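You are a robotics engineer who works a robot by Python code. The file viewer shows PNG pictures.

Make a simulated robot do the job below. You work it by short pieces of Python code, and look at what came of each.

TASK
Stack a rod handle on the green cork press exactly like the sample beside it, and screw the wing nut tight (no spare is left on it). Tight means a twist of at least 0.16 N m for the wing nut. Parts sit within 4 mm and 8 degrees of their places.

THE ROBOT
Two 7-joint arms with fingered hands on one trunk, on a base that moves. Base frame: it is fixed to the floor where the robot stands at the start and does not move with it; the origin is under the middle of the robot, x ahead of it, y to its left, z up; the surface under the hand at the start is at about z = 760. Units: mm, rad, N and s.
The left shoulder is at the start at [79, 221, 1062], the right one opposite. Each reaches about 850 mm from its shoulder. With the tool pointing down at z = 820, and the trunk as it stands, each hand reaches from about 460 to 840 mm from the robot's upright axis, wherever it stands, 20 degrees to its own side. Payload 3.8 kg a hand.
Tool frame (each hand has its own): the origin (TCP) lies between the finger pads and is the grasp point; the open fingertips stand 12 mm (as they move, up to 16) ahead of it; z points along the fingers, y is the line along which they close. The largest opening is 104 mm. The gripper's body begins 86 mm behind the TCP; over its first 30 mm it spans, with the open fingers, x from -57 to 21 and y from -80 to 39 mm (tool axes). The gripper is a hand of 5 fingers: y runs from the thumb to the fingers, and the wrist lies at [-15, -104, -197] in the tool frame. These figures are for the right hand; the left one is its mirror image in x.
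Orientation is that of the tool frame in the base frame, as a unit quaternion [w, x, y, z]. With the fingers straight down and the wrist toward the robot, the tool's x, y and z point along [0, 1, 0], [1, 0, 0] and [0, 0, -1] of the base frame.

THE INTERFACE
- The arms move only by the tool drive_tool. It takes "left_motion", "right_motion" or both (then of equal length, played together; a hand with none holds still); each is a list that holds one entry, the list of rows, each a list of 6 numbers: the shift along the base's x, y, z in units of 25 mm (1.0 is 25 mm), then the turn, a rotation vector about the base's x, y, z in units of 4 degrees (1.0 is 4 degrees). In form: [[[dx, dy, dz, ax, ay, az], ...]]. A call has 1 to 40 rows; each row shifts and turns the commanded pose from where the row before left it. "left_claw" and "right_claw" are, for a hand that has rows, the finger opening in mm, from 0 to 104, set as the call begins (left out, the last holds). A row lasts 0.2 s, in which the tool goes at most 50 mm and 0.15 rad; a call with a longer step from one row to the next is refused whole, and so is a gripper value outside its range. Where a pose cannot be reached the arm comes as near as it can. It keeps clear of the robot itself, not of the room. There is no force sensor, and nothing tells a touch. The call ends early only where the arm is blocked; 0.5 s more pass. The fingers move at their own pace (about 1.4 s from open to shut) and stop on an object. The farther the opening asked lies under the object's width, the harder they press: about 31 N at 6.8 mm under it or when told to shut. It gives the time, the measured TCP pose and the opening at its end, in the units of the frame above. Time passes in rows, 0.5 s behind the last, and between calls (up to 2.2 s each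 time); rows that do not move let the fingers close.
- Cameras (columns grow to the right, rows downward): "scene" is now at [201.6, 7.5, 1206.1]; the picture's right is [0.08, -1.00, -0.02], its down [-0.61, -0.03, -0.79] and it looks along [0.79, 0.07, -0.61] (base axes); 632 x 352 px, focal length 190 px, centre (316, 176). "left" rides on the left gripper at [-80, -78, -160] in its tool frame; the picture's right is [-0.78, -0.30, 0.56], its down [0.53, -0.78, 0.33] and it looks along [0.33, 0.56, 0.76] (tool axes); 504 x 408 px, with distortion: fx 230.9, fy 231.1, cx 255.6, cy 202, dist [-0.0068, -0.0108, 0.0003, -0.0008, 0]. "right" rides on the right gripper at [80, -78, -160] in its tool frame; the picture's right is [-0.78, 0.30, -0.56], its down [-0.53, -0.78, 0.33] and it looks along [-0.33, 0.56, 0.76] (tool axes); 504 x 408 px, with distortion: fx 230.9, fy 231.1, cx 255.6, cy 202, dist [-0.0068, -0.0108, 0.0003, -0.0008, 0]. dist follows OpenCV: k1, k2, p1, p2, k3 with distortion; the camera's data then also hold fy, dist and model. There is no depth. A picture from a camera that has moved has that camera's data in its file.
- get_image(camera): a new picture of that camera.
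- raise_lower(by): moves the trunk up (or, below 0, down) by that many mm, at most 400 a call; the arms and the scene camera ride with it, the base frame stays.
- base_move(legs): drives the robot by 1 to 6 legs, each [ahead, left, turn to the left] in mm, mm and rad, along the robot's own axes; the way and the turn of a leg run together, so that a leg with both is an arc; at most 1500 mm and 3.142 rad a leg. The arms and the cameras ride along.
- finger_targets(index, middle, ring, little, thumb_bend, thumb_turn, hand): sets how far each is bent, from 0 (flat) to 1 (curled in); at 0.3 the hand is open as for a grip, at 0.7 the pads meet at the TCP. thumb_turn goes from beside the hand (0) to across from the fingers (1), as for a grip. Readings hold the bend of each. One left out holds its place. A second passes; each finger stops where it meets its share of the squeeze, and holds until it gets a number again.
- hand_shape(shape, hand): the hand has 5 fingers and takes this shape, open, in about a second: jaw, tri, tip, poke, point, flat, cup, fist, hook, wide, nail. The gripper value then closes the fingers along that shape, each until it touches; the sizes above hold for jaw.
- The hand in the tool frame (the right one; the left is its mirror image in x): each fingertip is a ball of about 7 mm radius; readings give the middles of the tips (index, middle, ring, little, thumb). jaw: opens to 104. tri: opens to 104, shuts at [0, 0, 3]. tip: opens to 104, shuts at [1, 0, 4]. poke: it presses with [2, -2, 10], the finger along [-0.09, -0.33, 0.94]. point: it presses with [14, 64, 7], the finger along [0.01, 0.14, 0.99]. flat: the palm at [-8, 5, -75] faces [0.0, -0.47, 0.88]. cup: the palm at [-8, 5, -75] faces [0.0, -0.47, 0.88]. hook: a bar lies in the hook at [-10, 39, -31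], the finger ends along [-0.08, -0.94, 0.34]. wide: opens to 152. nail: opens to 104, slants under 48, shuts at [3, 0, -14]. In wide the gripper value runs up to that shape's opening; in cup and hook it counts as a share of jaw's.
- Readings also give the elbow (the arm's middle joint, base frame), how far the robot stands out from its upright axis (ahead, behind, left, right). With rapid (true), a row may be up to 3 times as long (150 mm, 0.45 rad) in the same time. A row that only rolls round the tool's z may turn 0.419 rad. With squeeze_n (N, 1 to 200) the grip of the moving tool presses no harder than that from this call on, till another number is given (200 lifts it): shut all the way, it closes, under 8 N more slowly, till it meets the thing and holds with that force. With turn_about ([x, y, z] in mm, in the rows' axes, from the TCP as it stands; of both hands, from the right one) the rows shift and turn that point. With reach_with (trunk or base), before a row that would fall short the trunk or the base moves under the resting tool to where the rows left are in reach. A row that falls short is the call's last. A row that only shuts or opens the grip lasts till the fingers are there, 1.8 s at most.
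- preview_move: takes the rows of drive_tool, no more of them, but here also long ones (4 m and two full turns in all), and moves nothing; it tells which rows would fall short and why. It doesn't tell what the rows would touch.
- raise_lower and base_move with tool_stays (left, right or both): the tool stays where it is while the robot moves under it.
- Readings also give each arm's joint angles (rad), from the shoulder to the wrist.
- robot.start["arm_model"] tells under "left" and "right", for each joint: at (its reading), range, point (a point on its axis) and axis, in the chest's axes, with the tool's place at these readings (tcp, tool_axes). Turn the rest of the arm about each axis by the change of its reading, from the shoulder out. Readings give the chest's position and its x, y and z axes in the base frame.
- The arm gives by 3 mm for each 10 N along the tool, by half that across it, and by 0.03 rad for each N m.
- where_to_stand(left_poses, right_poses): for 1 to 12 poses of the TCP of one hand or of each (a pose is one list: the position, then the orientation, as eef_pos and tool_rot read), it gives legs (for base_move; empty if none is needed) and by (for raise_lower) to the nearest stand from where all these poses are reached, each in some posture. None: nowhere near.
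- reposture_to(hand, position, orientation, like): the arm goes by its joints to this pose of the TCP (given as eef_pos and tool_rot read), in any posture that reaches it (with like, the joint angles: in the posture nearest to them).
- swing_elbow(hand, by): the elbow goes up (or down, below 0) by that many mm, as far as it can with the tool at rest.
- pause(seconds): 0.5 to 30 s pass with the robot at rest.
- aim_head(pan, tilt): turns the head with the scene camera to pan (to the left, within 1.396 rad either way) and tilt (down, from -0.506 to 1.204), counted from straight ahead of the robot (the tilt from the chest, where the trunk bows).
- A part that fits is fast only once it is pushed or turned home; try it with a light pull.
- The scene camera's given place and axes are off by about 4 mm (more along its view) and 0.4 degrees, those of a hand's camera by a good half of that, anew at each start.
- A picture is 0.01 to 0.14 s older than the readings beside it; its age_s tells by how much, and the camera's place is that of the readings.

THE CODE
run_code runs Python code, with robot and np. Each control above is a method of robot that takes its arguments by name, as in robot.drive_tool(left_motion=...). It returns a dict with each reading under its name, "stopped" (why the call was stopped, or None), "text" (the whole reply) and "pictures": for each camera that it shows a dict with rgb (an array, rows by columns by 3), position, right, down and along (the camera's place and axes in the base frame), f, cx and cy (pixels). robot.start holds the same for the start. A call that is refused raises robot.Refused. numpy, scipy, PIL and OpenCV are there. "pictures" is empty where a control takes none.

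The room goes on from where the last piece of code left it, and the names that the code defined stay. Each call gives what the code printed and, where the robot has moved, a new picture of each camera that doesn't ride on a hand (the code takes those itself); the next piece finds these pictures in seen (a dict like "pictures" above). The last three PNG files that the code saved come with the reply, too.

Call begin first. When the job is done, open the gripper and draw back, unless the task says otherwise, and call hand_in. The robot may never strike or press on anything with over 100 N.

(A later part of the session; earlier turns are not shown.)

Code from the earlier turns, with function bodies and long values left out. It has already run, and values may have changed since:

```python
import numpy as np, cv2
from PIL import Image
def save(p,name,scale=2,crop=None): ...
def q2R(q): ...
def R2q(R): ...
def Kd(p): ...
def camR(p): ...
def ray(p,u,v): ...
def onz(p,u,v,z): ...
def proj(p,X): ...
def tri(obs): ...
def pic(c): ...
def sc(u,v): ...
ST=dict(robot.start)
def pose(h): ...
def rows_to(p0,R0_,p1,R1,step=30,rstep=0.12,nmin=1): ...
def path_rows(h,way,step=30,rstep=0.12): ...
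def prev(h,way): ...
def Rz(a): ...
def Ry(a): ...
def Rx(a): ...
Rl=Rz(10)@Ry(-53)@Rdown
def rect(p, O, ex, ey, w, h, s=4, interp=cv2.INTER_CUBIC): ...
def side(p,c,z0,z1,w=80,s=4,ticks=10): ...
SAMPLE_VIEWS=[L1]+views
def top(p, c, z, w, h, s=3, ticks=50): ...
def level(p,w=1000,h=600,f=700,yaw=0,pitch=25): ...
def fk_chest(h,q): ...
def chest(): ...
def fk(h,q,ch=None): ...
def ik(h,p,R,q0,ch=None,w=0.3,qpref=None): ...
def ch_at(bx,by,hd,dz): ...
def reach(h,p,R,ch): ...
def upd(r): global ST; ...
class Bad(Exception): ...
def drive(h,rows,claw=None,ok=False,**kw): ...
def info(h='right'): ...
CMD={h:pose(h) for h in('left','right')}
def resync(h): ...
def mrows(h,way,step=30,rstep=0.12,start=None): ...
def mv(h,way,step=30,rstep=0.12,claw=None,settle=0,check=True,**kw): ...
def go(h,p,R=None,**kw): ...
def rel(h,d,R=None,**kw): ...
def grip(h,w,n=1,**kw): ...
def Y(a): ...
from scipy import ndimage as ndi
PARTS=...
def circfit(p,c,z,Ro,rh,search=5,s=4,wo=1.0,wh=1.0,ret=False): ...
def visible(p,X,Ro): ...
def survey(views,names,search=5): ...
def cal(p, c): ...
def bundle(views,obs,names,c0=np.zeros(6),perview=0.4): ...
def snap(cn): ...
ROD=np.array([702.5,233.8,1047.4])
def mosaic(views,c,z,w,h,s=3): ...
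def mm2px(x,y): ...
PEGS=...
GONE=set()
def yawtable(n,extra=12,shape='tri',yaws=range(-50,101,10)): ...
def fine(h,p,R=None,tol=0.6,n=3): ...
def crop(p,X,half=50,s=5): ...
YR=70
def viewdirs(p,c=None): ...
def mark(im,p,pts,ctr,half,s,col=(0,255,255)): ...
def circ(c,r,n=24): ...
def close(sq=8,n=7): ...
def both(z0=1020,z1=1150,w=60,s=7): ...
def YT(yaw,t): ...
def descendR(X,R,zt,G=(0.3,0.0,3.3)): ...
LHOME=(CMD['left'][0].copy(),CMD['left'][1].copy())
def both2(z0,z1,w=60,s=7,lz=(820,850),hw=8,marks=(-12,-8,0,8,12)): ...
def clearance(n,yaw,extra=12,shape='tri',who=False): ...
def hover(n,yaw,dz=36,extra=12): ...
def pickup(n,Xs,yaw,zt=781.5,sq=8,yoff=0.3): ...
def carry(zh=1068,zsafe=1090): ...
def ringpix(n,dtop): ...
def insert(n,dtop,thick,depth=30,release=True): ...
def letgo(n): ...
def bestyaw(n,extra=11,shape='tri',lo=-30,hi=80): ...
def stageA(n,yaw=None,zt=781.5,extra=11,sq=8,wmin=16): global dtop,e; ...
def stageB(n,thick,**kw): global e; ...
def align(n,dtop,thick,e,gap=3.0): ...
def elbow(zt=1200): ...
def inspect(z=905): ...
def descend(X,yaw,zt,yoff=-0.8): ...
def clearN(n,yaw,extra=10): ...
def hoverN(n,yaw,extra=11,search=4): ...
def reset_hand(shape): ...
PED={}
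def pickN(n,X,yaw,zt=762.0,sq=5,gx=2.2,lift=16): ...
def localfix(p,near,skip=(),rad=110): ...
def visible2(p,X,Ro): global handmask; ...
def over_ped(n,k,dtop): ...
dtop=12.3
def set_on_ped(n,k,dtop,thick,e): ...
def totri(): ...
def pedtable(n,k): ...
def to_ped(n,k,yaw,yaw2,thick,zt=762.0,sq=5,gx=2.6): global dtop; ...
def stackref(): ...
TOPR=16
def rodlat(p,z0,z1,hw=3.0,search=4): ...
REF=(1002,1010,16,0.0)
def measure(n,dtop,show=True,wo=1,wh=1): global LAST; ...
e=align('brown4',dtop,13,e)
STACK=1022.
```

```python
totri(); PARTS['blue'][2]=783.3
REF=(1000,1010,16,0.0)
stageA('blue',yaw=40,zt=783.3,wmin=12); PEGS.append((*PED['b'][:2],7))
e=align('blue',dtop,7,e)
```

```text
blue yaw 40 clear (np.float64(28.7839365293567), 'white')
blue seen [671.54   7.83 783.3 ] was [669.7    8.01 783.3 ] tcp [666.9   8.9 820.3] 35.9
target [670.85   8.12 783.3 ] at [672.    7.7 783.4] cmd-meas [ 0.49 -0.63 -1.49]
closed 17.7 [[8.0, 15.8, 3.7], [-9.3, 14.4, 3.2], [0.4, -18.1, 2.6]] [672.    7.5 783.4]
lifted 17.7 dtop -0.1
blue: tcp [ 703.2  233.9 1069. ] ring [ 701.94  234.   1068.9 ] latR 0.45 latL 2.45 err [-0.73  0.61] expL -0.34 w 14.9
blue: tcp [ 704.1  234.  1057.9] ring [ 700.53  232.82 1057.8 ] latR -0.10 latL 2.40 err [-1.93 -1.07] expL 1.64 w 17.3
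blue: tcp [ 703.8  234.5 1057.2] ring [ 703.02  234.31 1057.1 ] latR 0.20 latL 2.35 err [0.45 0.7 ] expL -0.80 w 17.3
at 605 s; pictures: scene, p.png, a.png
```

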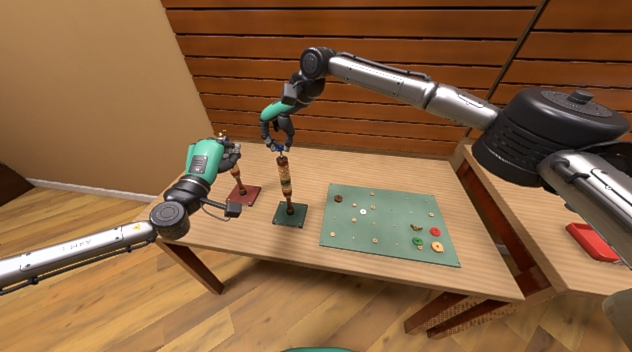

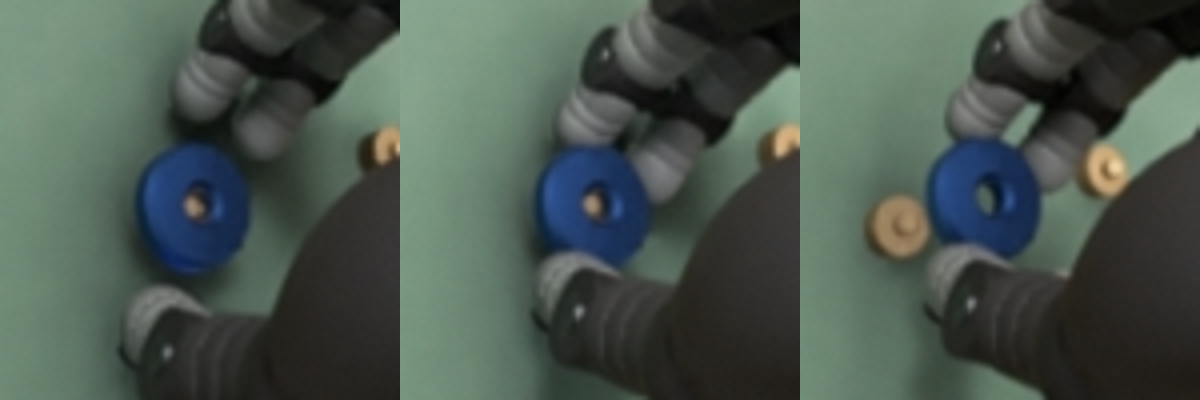

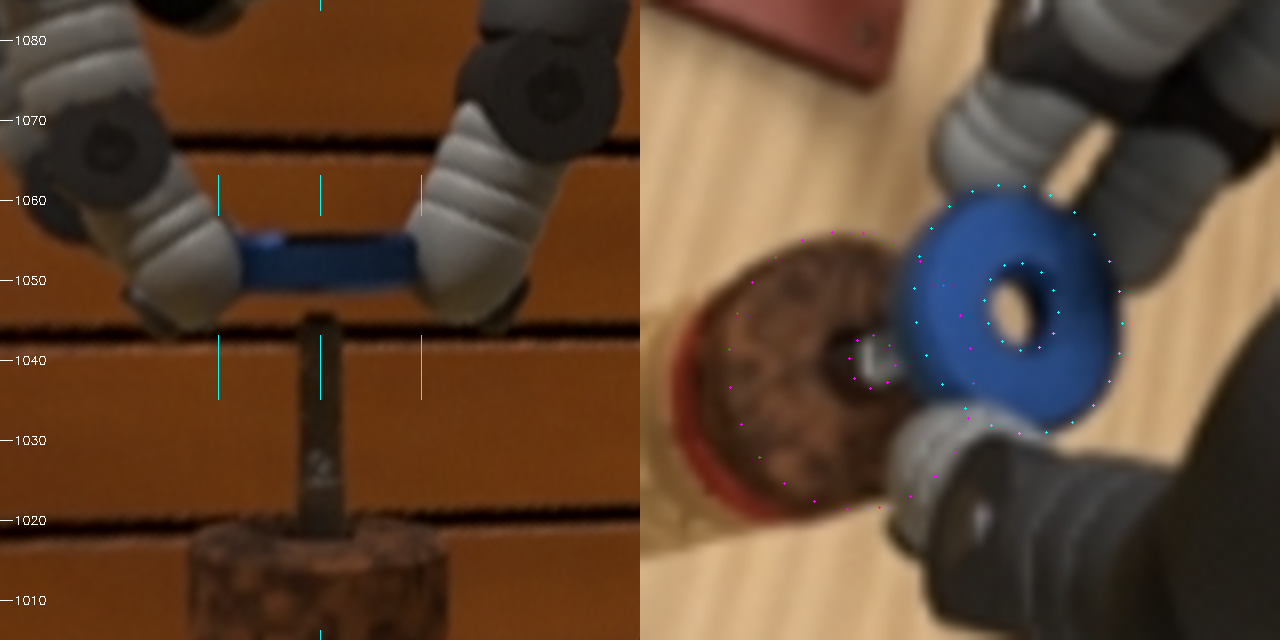

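```python
insert('blue',dtop,7,depth=19); STACK=1026.5; TOPR=12.7
Image.open('a.png').resize((640,960)).save('c.png')
print(' '.join(f'{a}:{clearN("white",a)[0]:.0f}' for a in range(-70,101,5))); pedtable('white','b'); pedtable('white','a'); pedtable('white','c')
```

```text
blue: tcp [ 703.5  234.4 1049.4] ring [ 702.46  233.75 1049.3 ] latR 0.20 latL 2.30 err [-0.12  0.13] expL -0.09 w 17.3
shift px [0.1  0.15] went 7.7999999999999545
blue: tcp [ 704.   235.  1036.1] ring [ 701.98  235.43 1036.  ] latR -0.45 latL 2.30 err [-0.35  1.22] expL -1.04 w 17.3
-70:-11 -65:-15 -60:-13 -55:-9 -50:-11 -45:-11 -40:-8 -35:-5 -30:-0 -25:4 -20:8 -15:12 -10:16 -5:15 0:12 5:9 10:6 15:3 20:-0 25:-4 30:-7 35:-10 40:-14 45:-13 50:-10 55:-7 60:-4 65:-0 70:3 75:6 80:9 85:7 90:4 95:0 100:-4
b nail -70:22 -60:31 -50:28 -40:20 -30:12 -20:6 -10:3 0:5 10:11 20:18 30:27 40:32 50:24 60:16 70:10 80:7 90:9 100:15
  tri -70:32 -60:33 -50:30 -40:28 -30:27 -20:27 -10:29 0:28 10:27 20:28 30:29 40:32 50:32 60:31 70:30 80:30 90:30 100:31
a nail -70:20 -60:28 -50:28 -40:20 -30:12 -20:6 -10:4 0:6 10:12 20:19 30:11 40:3 50:-4 60:-8 70:-7 80:-1 90:6 100:12
  tri -70:26 -60:30 -50:33 -40:31 -30:28 -20:26 -10:26 0:26 10:22 20:19 30:17 40:16 50:16 60:17 70:17 80:16 90:16 100:18
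c nail -70:20 -60:28 -50:28 -40:20 -30:12 -20:6 -10:4 0:6 10:12 20:19 30:27 40:29 50:21 60:13 70:7 80:4 90:6 100:12
  tri -70:32 -60:33 -50:30 -40:28 -30:28 -20:28 -10:30 0:28 10:28 20:28 30:30 40:31 50:29 60:28 70:29 80:30 90:29 100:28
at 611 s; pictures: scene, a.png, b.png, c.png
```

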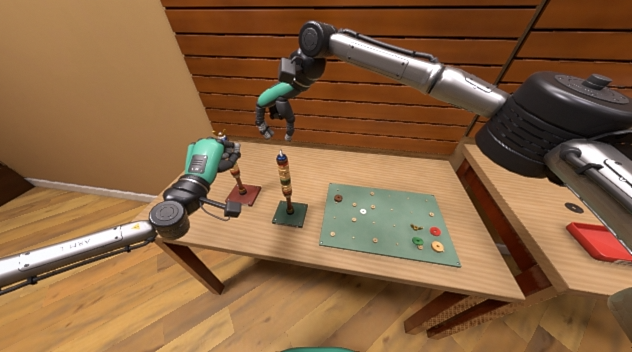

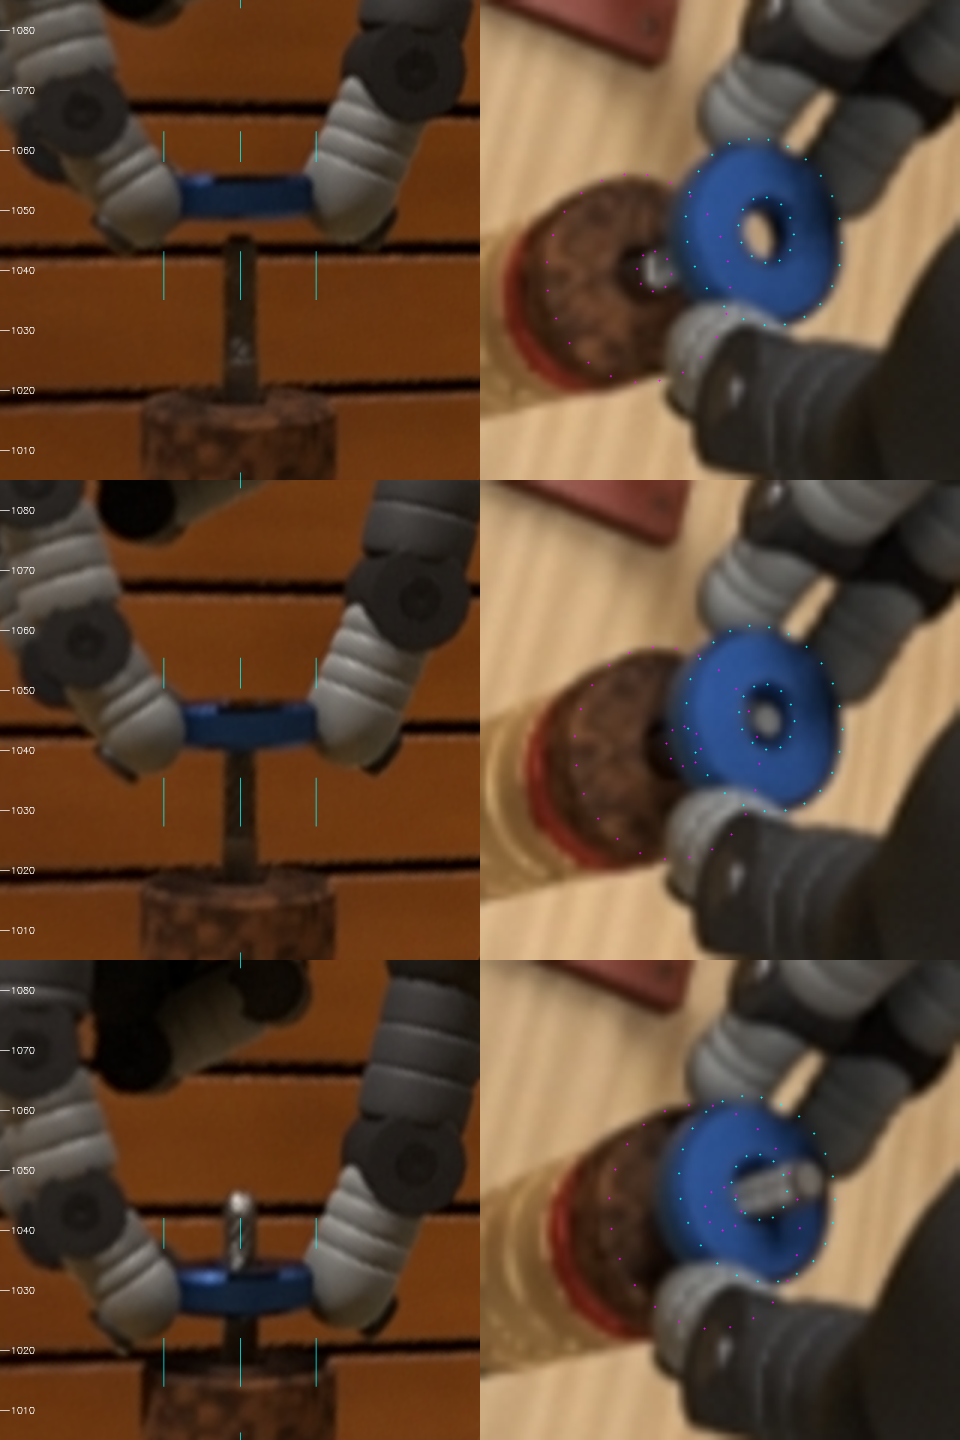

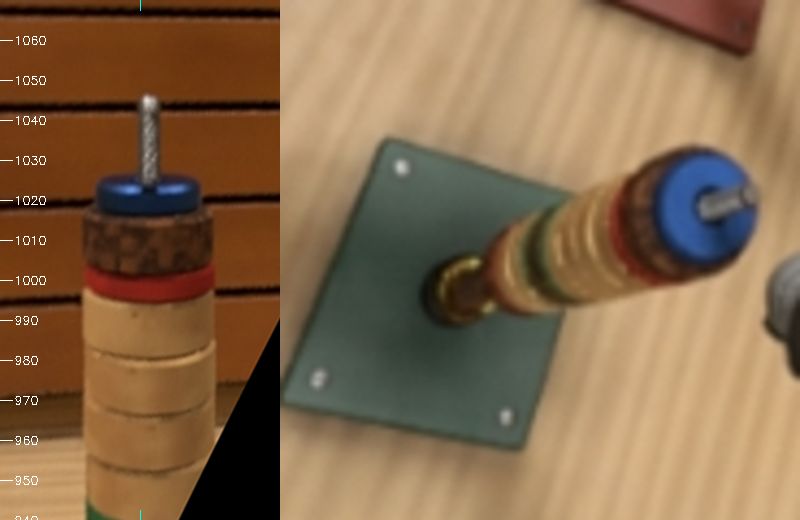

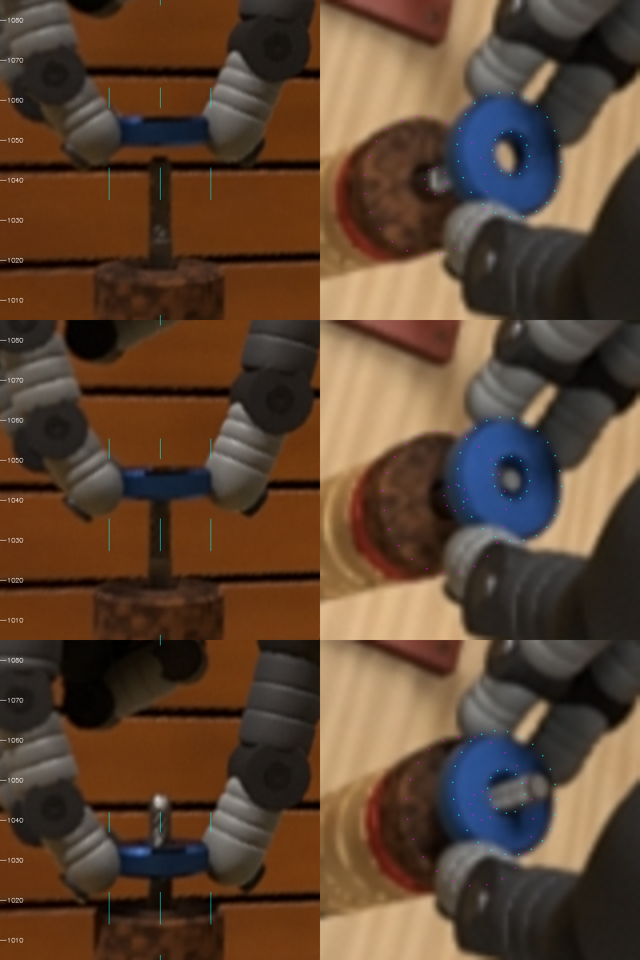

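```python
reset_hand('nail')
to_ped('white','b',-3,18,5.0,gx=2.9)
```

```text
white seen [704.72 -29.91 774.76] was [705.39 -30.96 774.76] tcp [704.5 -29.2 787.4] 32.1
 refs [[-1.0, 0.7], [-0.9, 0.9], [-0.4, 0.9]]
target [705.32 -33.26 762.  ] at [705.5 -34.1 763.5] cmd-meas [ 1.02  0.4  -2.5 ]
closed 15.1 [[2.6, 15.0, -12.4], [2.6, -15.7, -15.1]] [705.3 -34.3 763.9]
lifted 14.8 dtop 10.85740563364891
 refs [[0.2, 0.4], [0.5, 0.8]]
ring [666.77   9.49 792.3 ] fix [0.36 0.59] err [-2.94  1.26] w 14.8
 refs [[0.4, 0.8], [1.6, 0.6]]
ring [670.97   8.33 785.8 ] fix [1.01 0.73] err [ 0.62 -0.04] w 14.8
 refs [[-0.4, -0.6], [0.4, -0.7]]
ring [669.15   7.2  783.4 ] fix [-0.01 -0.65] err [-0.2   0.21] w 14.9
 refs [[0.4, 0.9], [1.0, 1.2]]
now at [671.     8.27 781.3 ] rel ped [ 0.95 -0.41]
at 628 s; pictures: scene, p.png, a.png
```

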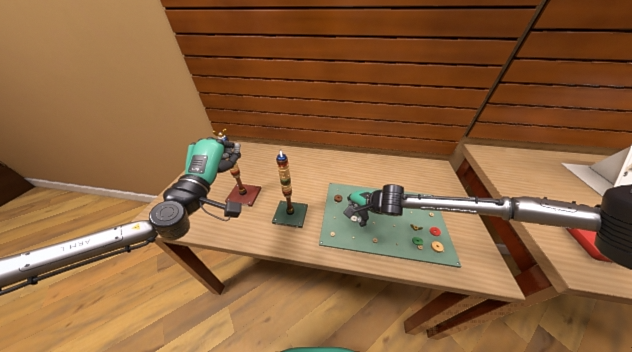

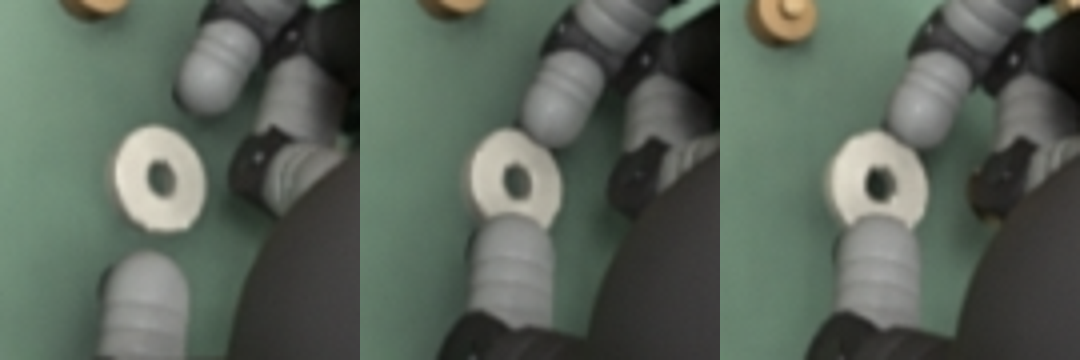

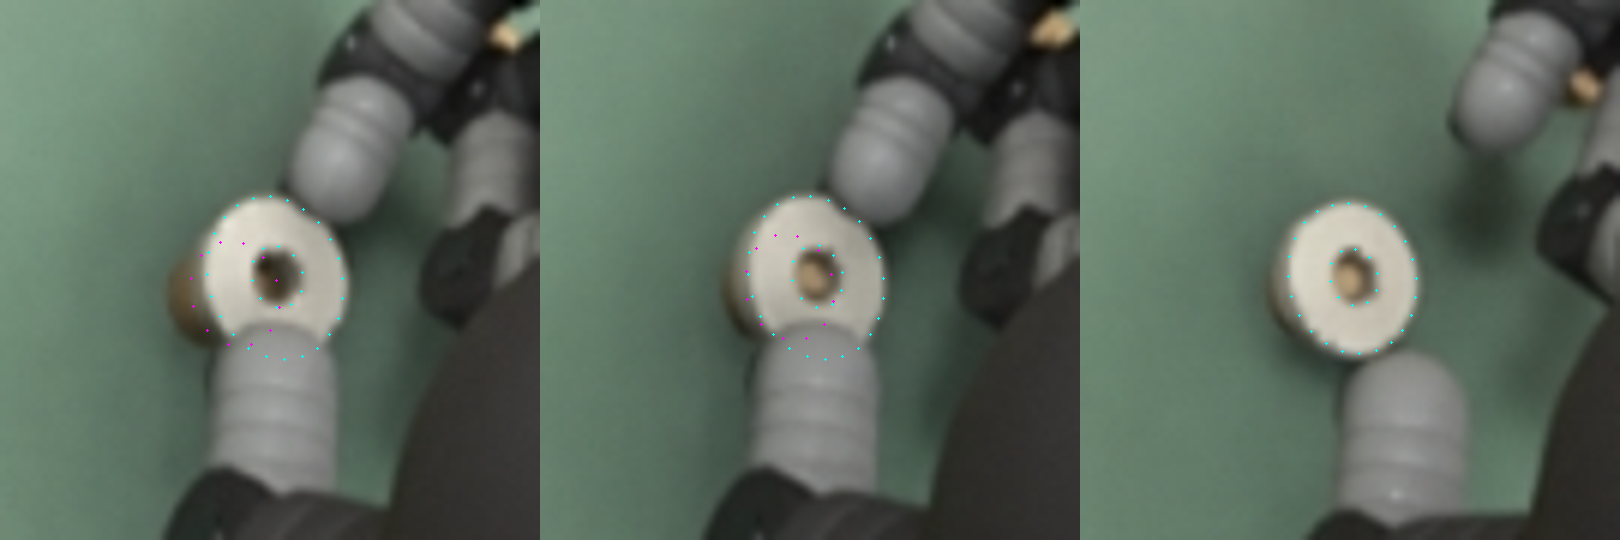

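```python
totri(); PARTS['white'][2]=781.9; PARTS['white'][0]-=0.4
stageA('white',yaw=40,zt=783.2,wmin=9); PEGS.append((*PED['b'][:2],7))
e=align('white',dtop,5,e)
```

```text
white yaw 40 clear (np.float64(31.401068048071515), 'peg')
white seen [670.53   7.06 781.9 ] was [669.9    7.23 781.9 ] tcp [669.5   7.4 819.5] 32.4
target [670.44   7.34 783.2 ] at [668.3   6.5 785.3] cmd-meas [ 2.    0.66 -3.18]
closed 14.3 [[8.9, 14.2, 4.4], [-8.9, 11.9, 4.2], [0.9, -14.3, 2.5]] [668.4   6.5 785.1]
lifted 14.4 dtop -3.2
white: tcp [ 702.   234.4 1069.3] ring [ 700.83  234.18 1066.1 ] latR 0.65 latL 2.65 err [-1.92  0.98] expL -0.32 w 15.5
white: tcp [ 703.2  234.  1060.4] ring [ 702.93  234.2  1057.2 ] latR 0.65 latL 2.35 err [0.18 1.  ] expL -1.00 w 15.5
white: tcp [ 704.3  232.2 1057.9] ring [ 703.75  234.46 1054.7 ] latR 0.05 latL 2.25 err [1.23 0.7 ] expL -1.06 w 15.5
white: tcp [ 704.2  232.9 1058.6] ring [ 703.25  232.78 1055.4 ] latR 0.80 latL 2.25 err [ 0.43 -0.29] expL 0.14 w 15.5
at 645 s; pictures: scene, p.png, a.png
```

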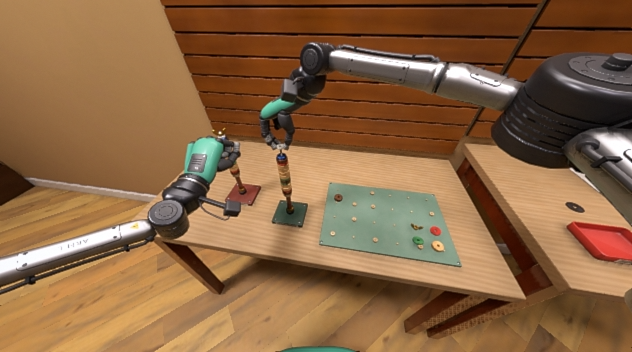

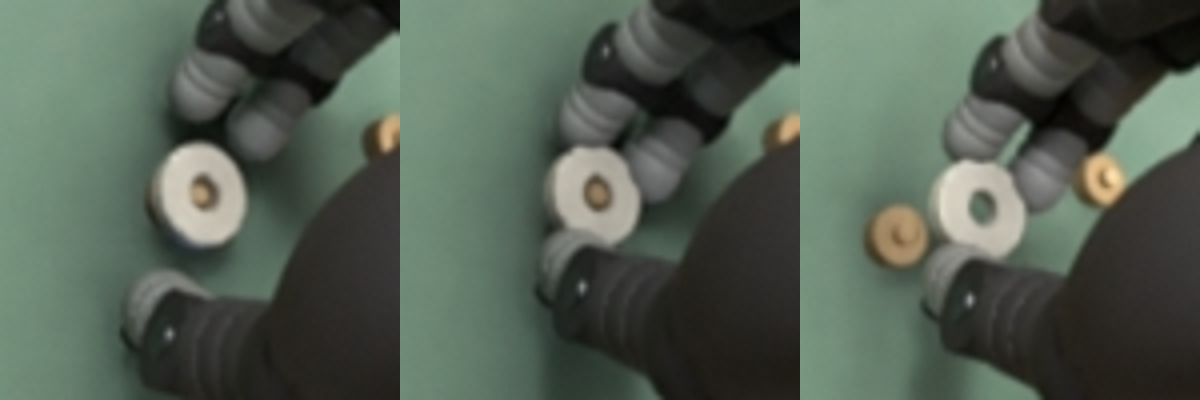

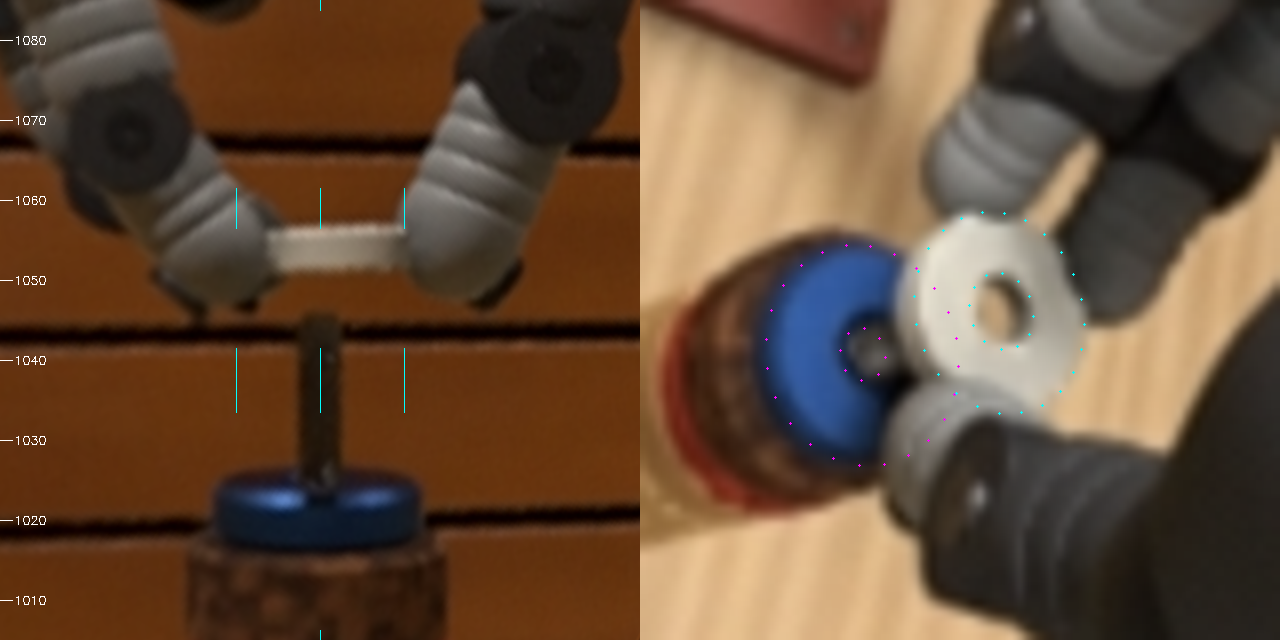

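```python
dtop=-0.9; e=measure('white',dtop); e=align('white',dtop,5,e)
insert('white',dtop,5,depth=14); STACK=1031.5; TOPR=10.5
Image.open('a.png').resize((640,960)).save('a.png')
```

```text
white: tcp [ 704.2  232.9 1058.6] ring [ 701.77  232.11 1057.7 ] latR 0.80 latL 2.25 err [-1.05 -0.95] expL 1.24 w 15.5
white: tcp [ 702.6  233.1 1057. ] ring [ 701.58  232.53 1056.1 ] latR 0.55 latL 2.40 err [-1.14 -0.76] expL 1.09 w 15.5
white: tcp [ 703.1  233.5 1056.8] ring [ 702.04  232.97 1055.9 ] latR 0.80 latL 2.35 err [-0.78 -0.1 ] expL 0.34 w 15.5
white: tcp [ 703.3  233.9 1047.4] ring [ 703.17  232.79 1046.5 ] latR 1.15 latL 2.35 err [0.21 0.05] expL -0.11 w 15.5
shift px [0.25 0.27] went 9.399999999999864
white: tcp [ 704.   234.3 1041.4] ring [ 702.8   232.62 1040.5 ] latR 1.30 latL 2.30 err [-0.21  0.01] expL 0.06 w 15.6
at 652 s; pictures: scene, b.png, a.png
```

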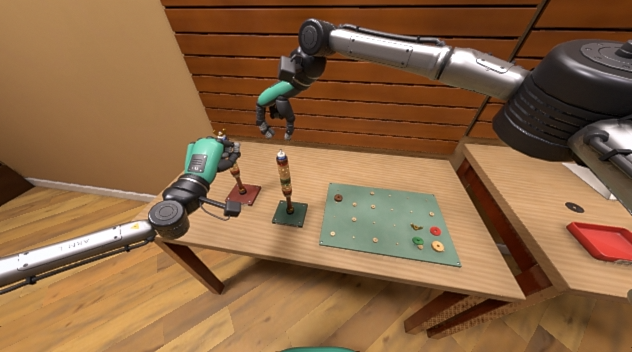

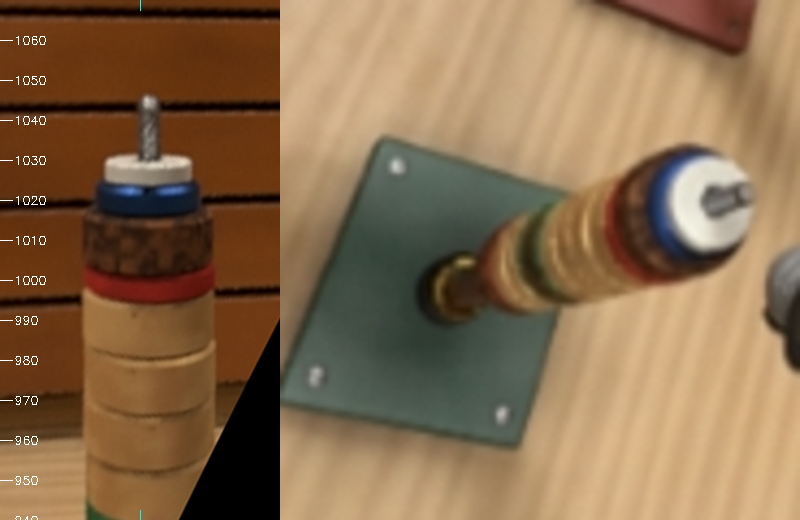

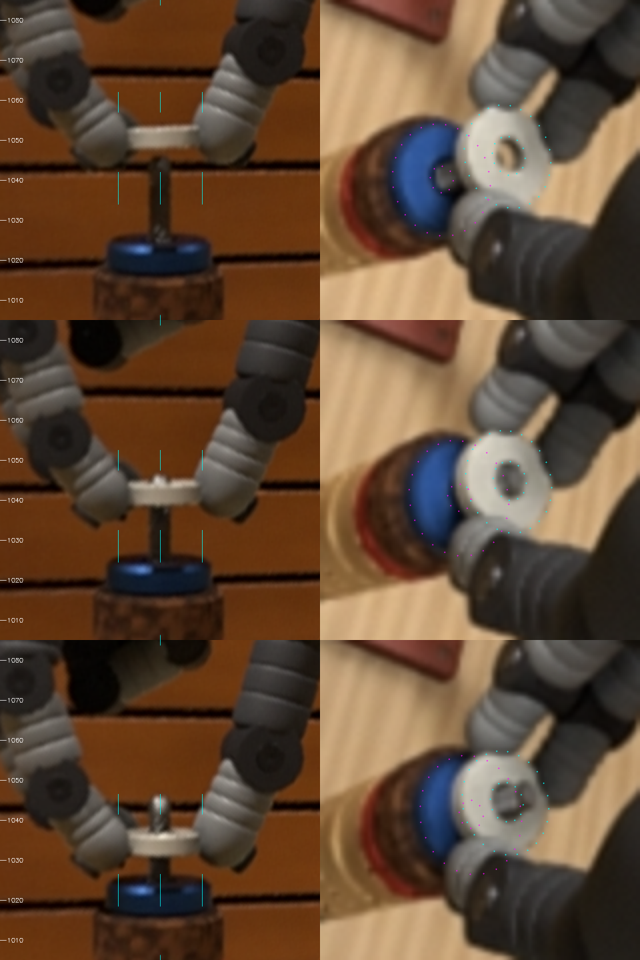

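```python
go('right',(695,120,1100),Y(YR),step=30); elbow()
MV=[]
for z in [1000,930,860]:
    go('left',(695,341,z),Rl,step=25,settle=1); MV.append(snap('left'))
go('left',LHOME[0],LHOME[1],step=30,settle=1)
ims=[]
for a,b in zip(MV,SAMPLE_VIEWS[1:]): ims+=[side(a,ROD,760,1070,60,4),side(b,(792.5,428.5),760,1070,60,4)]
Image.fromarray(np.hstack(ims)).save('a.png')
```

```text
elbow [456.6, -211.8, 1201.6] [1.655, 0.56, -1.258, 1.485, 1.724, -1.26, -0.304] [ 693.6  118.7 1102.4] [ 695.  120. 1100.]
at 659 s; pictures: scene, a.png
```

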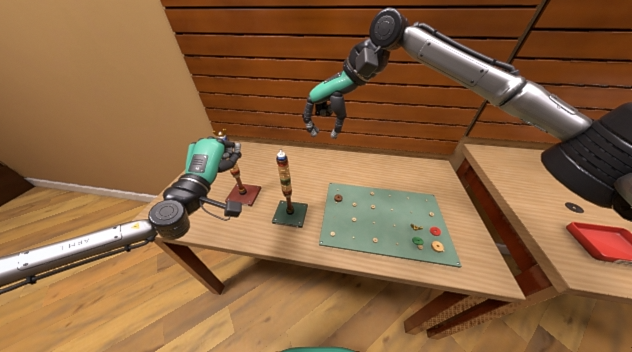

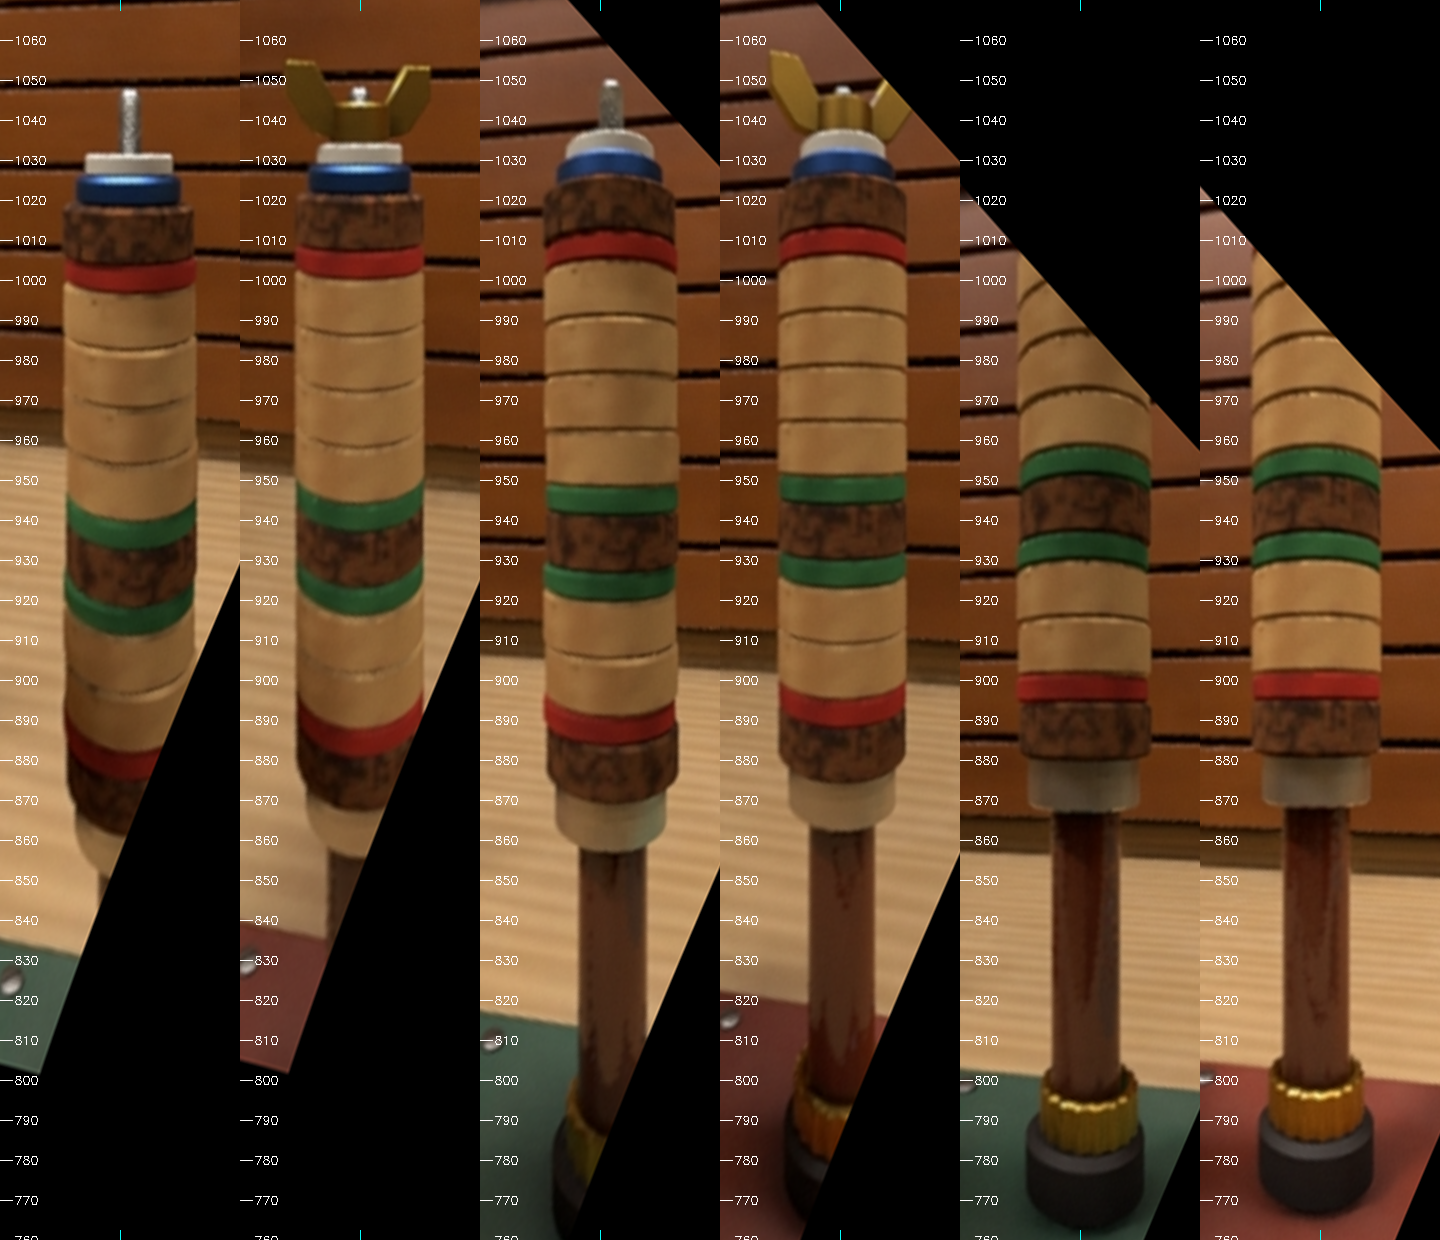

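```python
c1,C1=chest()
def sweep(ch,q0,yaws,z=1058):
    q=np.array(q0); out=[]
    for a in yaws:
        q,e_=ik('right',np.array([ROD[0],ROD[1],z]),Y(a),q,ch); out.append((a,q.copy(),e_))
    return out
for d in[(0,0,0),(50,60,0),(50,60,50),(60,100,50)]:
    ch=(c1+np.array(d),C1); print(d)
    q0=ik('right',np.array([ROD[0],ROD[1],1058]),Y(70),ST['right_joint angles'],ch)[0]
    for a,q,e_ in sweep(ch,q0,range(70,151,10))[3::2]+sweep(ch,q0,range(70,-91,-10))[10::2]: print('  ',a,q,round(e_,1))
print(robot.preview_move(right_motion=[rows_to(CMD['right'][0],CMD['right'][1],np.array([702.5,233.8,1100]),Y(120),40,.14)])['text'])
```

```text
(0, 0, 0)
   100 [ 1.62  0.07 -1.23  0.89  1.84 -1.41 -0.94] 0.0
   120 [ 1.7  -0.22 -1.21  0.33  1.9  -1.68 -1.47] 0.0
   140 [ 1.75 -0.31 -1.32  0.19  1.98 -1.82 -1.82] 21.6
   -30 [ 1.8  -0.07 -1.56  1.2   1.06 -1.75  1.72] 0.0
   -50 [ 1.8  -0.23 -1.56  0.93  1.08 -1.9   1.92] 0.0
   -70 [ 1.83 -0.37 -1.62  0.66  1.21 -1.98  2.13] 7.8
   -90 [ 1.9  -0.37 -1.8   0.63  1.55 -1.98  2.44] 29.6
(50, 60, 0)
   100 [ 1.56  0.39 -1.23  1.37  1.86 -1.38 -0.78] 0.0
   120 [ 1.57  0.25 -1.21  1.14  1.95 -1.59 -1.16] 0.0
   140 [ 1.61  0.09 -1.23  0.88  1.98 -1.82 -1.52] 0.0
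   -30 [ 1.75  0.19 -1.48  1.63  1.04 -1.89  1.84] 0.0
   -50 [ 1.84  0.07 -1.59  1.45  1.21 -1.98  2.14] 0.0
   -70 [ 1.97 -0.06 -1.77  1.24  1.51 -1.98  2.4 ] 0.0
   -90 [ 2.06 -0.21 -1.97  0.99  1.84 -1.98  2.6 ] 0.0
(50, 60, 50)
   100 [ 1.48  0.4  -1.27  1.39  1.83 -1.3  -0.82] 0.0
   120 [ 1.5   0.27 -1.25  1.17  1.92 -1.53 -1.2 ] 0.0
   140 [ 1.54  0.11 -1.27  0.91  1.95 -1.75 -1.57] 0.0
   -30 [ 1.59  0.19 -1.46  1.65  0.88 -1.89  1.84] 0.0
   -50 [ 1.69  0.07 -1.57  1.47  1.07 -1.98  2.16] 0.0
   -70 [ 1.82 -0.05 -1.73  1.26  1.38 -1.98  2.44] 0.0
   -90 [ 1.9  -0.18 -1.89  1.02  1.68 -1.98  2.66] 0.0
(60, 100, 50)
   100 [ 1.47  0.53 -1.27  1.5   1.86 -1.31 -0.84] 0.0
   120 [ 1.48  0.41 -1.25  1.3   1.95 -1.53 -1.2 ] 0.0
   140 [ 1.52  0.27 -1.27  1.09  1.98 -1.75 -1.54] 0.0
   -30 [ 1.56  0.32 -1.44  1.8   0.88 -1.91  1.84] 0.0
   -50 [ 1.71  0.22 -1.58  1.64  1.1  -1.98  2.19] 0.0
   -70 [ 1.84  0.1  -1.74  1.45  1.39 -1.98  2.49] 0.0
   -90 [ 1.92 -0.01 -1.87  1.25  1.66 -1.98  2.73] 0.0
every row is in reach
right fingertips at the last pose, as now bent (base frame): [[682.0, 250.0, 1098.0], [697.0, 259.0, 1098.0], [726.0, 241.0, 1157.0], [737.0, 245.0, 1164.0], [714.0, 213.0, 1099.0]]
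at 659 s; pictures: scene
```

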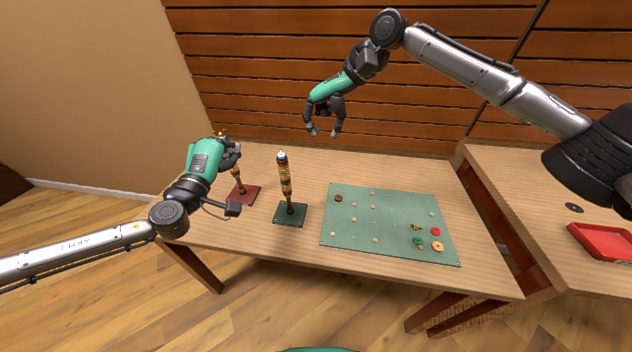

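```python
r=upd(robot.base_move(legs=[[50,60,0]],tool_stays='both')); print(ST['robot x, y, heading'],pose('left')[0],pose('right')[0],ST['left_joint angles'],ST['left_elbow'],ST['stands out'])
resync('left'); resync('right')
go('left',LHOME[0],LHOME[1],settle=1)
PARTS['nut'][3]=7; PARTS['nut'][4]=3.2
p,Xs=hover('nut',-19,extra=11)
im=top(p,Xs[:2],789,80,80,8,10); im2=top(p,Xs[:2],779.5,80,80,8,10)
Image.fromarray(np.hstack([im,im2])).save('a.png')
```

```text
[209.9, 202.9, -0.0] [ 699.4  356.7 1043.8] [ 694.1  119.9 1102.3] [0.808, 1.236, -1.251, 2.433, -0.744, -1.101, 1.763] [331.8, 687.1, 1105.6] [550.0, 359.0, 553.0, 491.0]
nut seen [ 634.66 -192.82  779.47] was [ 634.45 -193.68  779.47] tcp [ 634.1 -194.9  814.6] 25.8
at 666 s; pictures: scene, a.png
```

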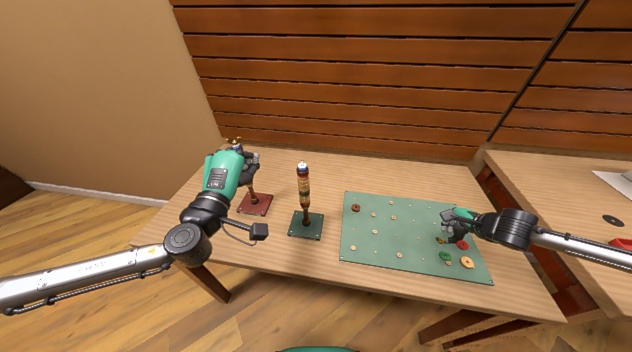

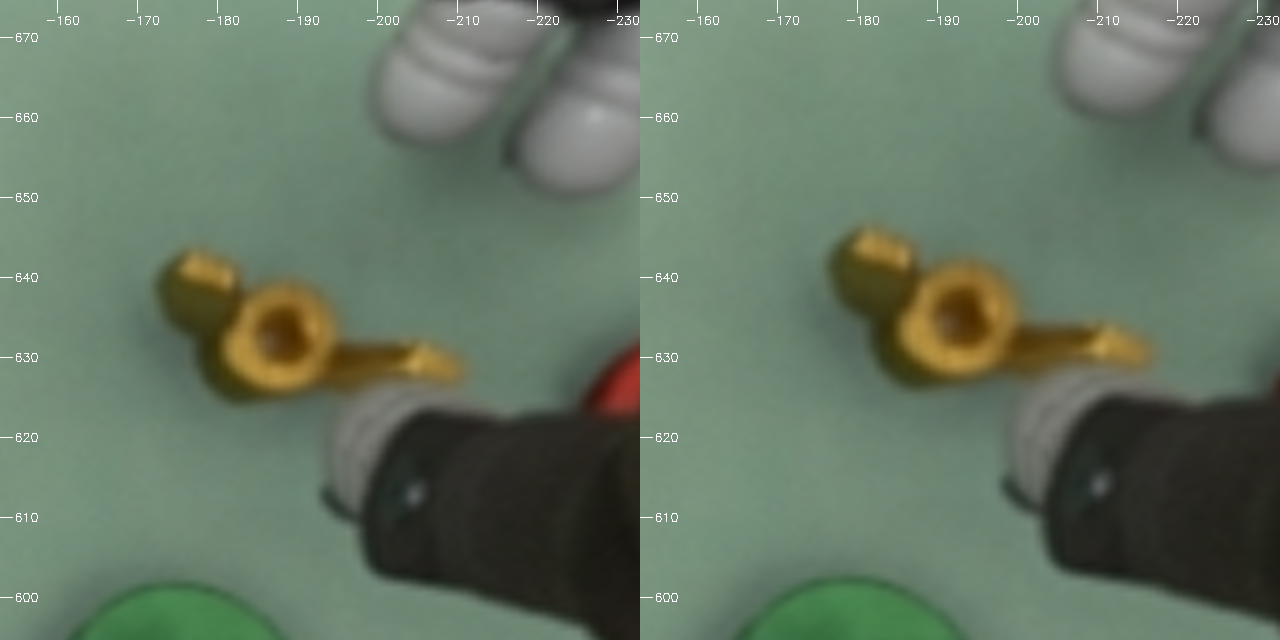

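```python
Xg=(np.array(Xs)+np.array(PARTS['nut'][:3]))/2
T=descend(Xg,-21,781.8,yoff=-0.5)
p1=snap('right'); close(10); p2=snap('right'); dtop=779.5-p2['tcp'][2]
rel('right',(0,0,20),step=6,settle=1); print('lifted',ST['right_width'],dtop); p3=snap('right')
upd(robot.pause(seconds=2)); print(ST['right_width']); p4=snap('right')
Image.fromarray(np.hstack([crop(q,q['tcp'],35,5) for q in (p1,p2,p3,p4)])).save('p.png')
```

```text
target [ 634.09 -193.07  781.8 ] at [ 633.9 -193.4  783.7] cmd-meas [ 0.4   1.53 -1.6 ]
closed 8.5 [[9.0, 12.0, 4.2], [-7.9, 8.5, 2.4], [0.1, -11.1, 3.4]] [ 634.  -193.5  783.3]
lifted 8.6 -3.7999999999999545
9.5
at 675 s; pictures: scene, p.png
```

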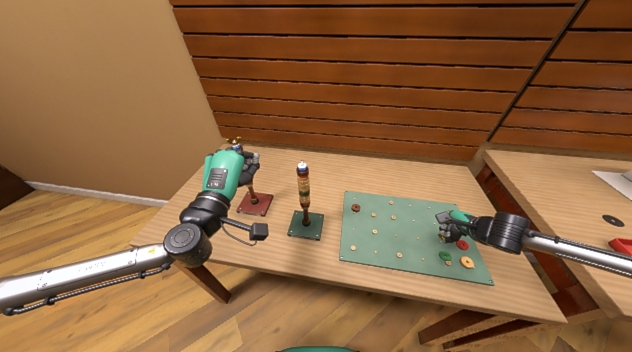

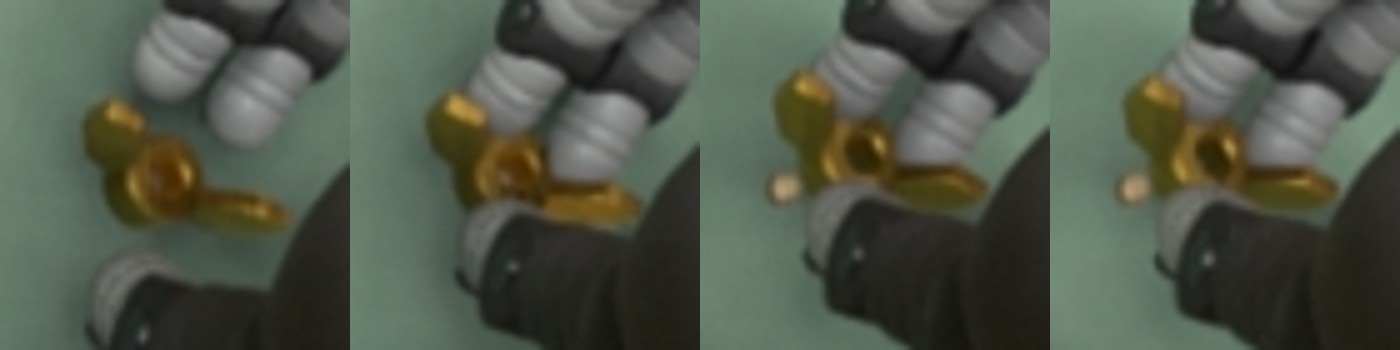

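```python
GONE.add('nut'); carry(1074,1092)
ims=[]; NV=[]
for yaw in(70,120,-15,70):
    go('right',(ROD[0],ROD[1],1074),Y(yaw),settle=2); L=snap('left'); Rp=snap('right'); NV.append((yaw,L,Rp)); print(info(),ST['right_width'],ST['right_joint angles'],L['position'])
    ims.append(np.vstack([side(L,ROD,1030,1100,60,7),crop(Rp,Rp['tcp']-[0,0,8],30,7)]))
Image.fromarray(np.hstack(ims)).save('a.png')
```

```text
(array([ 702.6,  232.3, 1075. ]), array([ 0.26,  0.09, 69.85])) 6.4 [1.646, 0.527, -1.33, 1.642, 1.642, -1.157, -0.112] [ 514.7  298.1 1056.1]
(array([ 702.2,  232.5, 1075.1]), array([  0.  ,   0.  , 120.13])) 6.4 [1.597, 0.251, -1.215, 1.136, 1.974, -1.609, -1.152] [ 514.6  298.2 1056.1]
(array([ 701.3,  231.9, 1072.6]), array([ -0.16,  -0.16, -14.95])) 7.5 [1.824, 0.284, -1.536, 1.731, 1.094, -1.702, 1.655] [ 513.3  297.8 1058.2]
(array([ 701.2,  233.2, 1074.8]), array([ 0.09, -0.09, 70.08])) 7.5 [1.635, 0.527, -1.34, 1.641, 1.641, -1.147, -0.12] [ 513.4  297.6 1058.2]
at 692 s; pictures: scene, a.png
```

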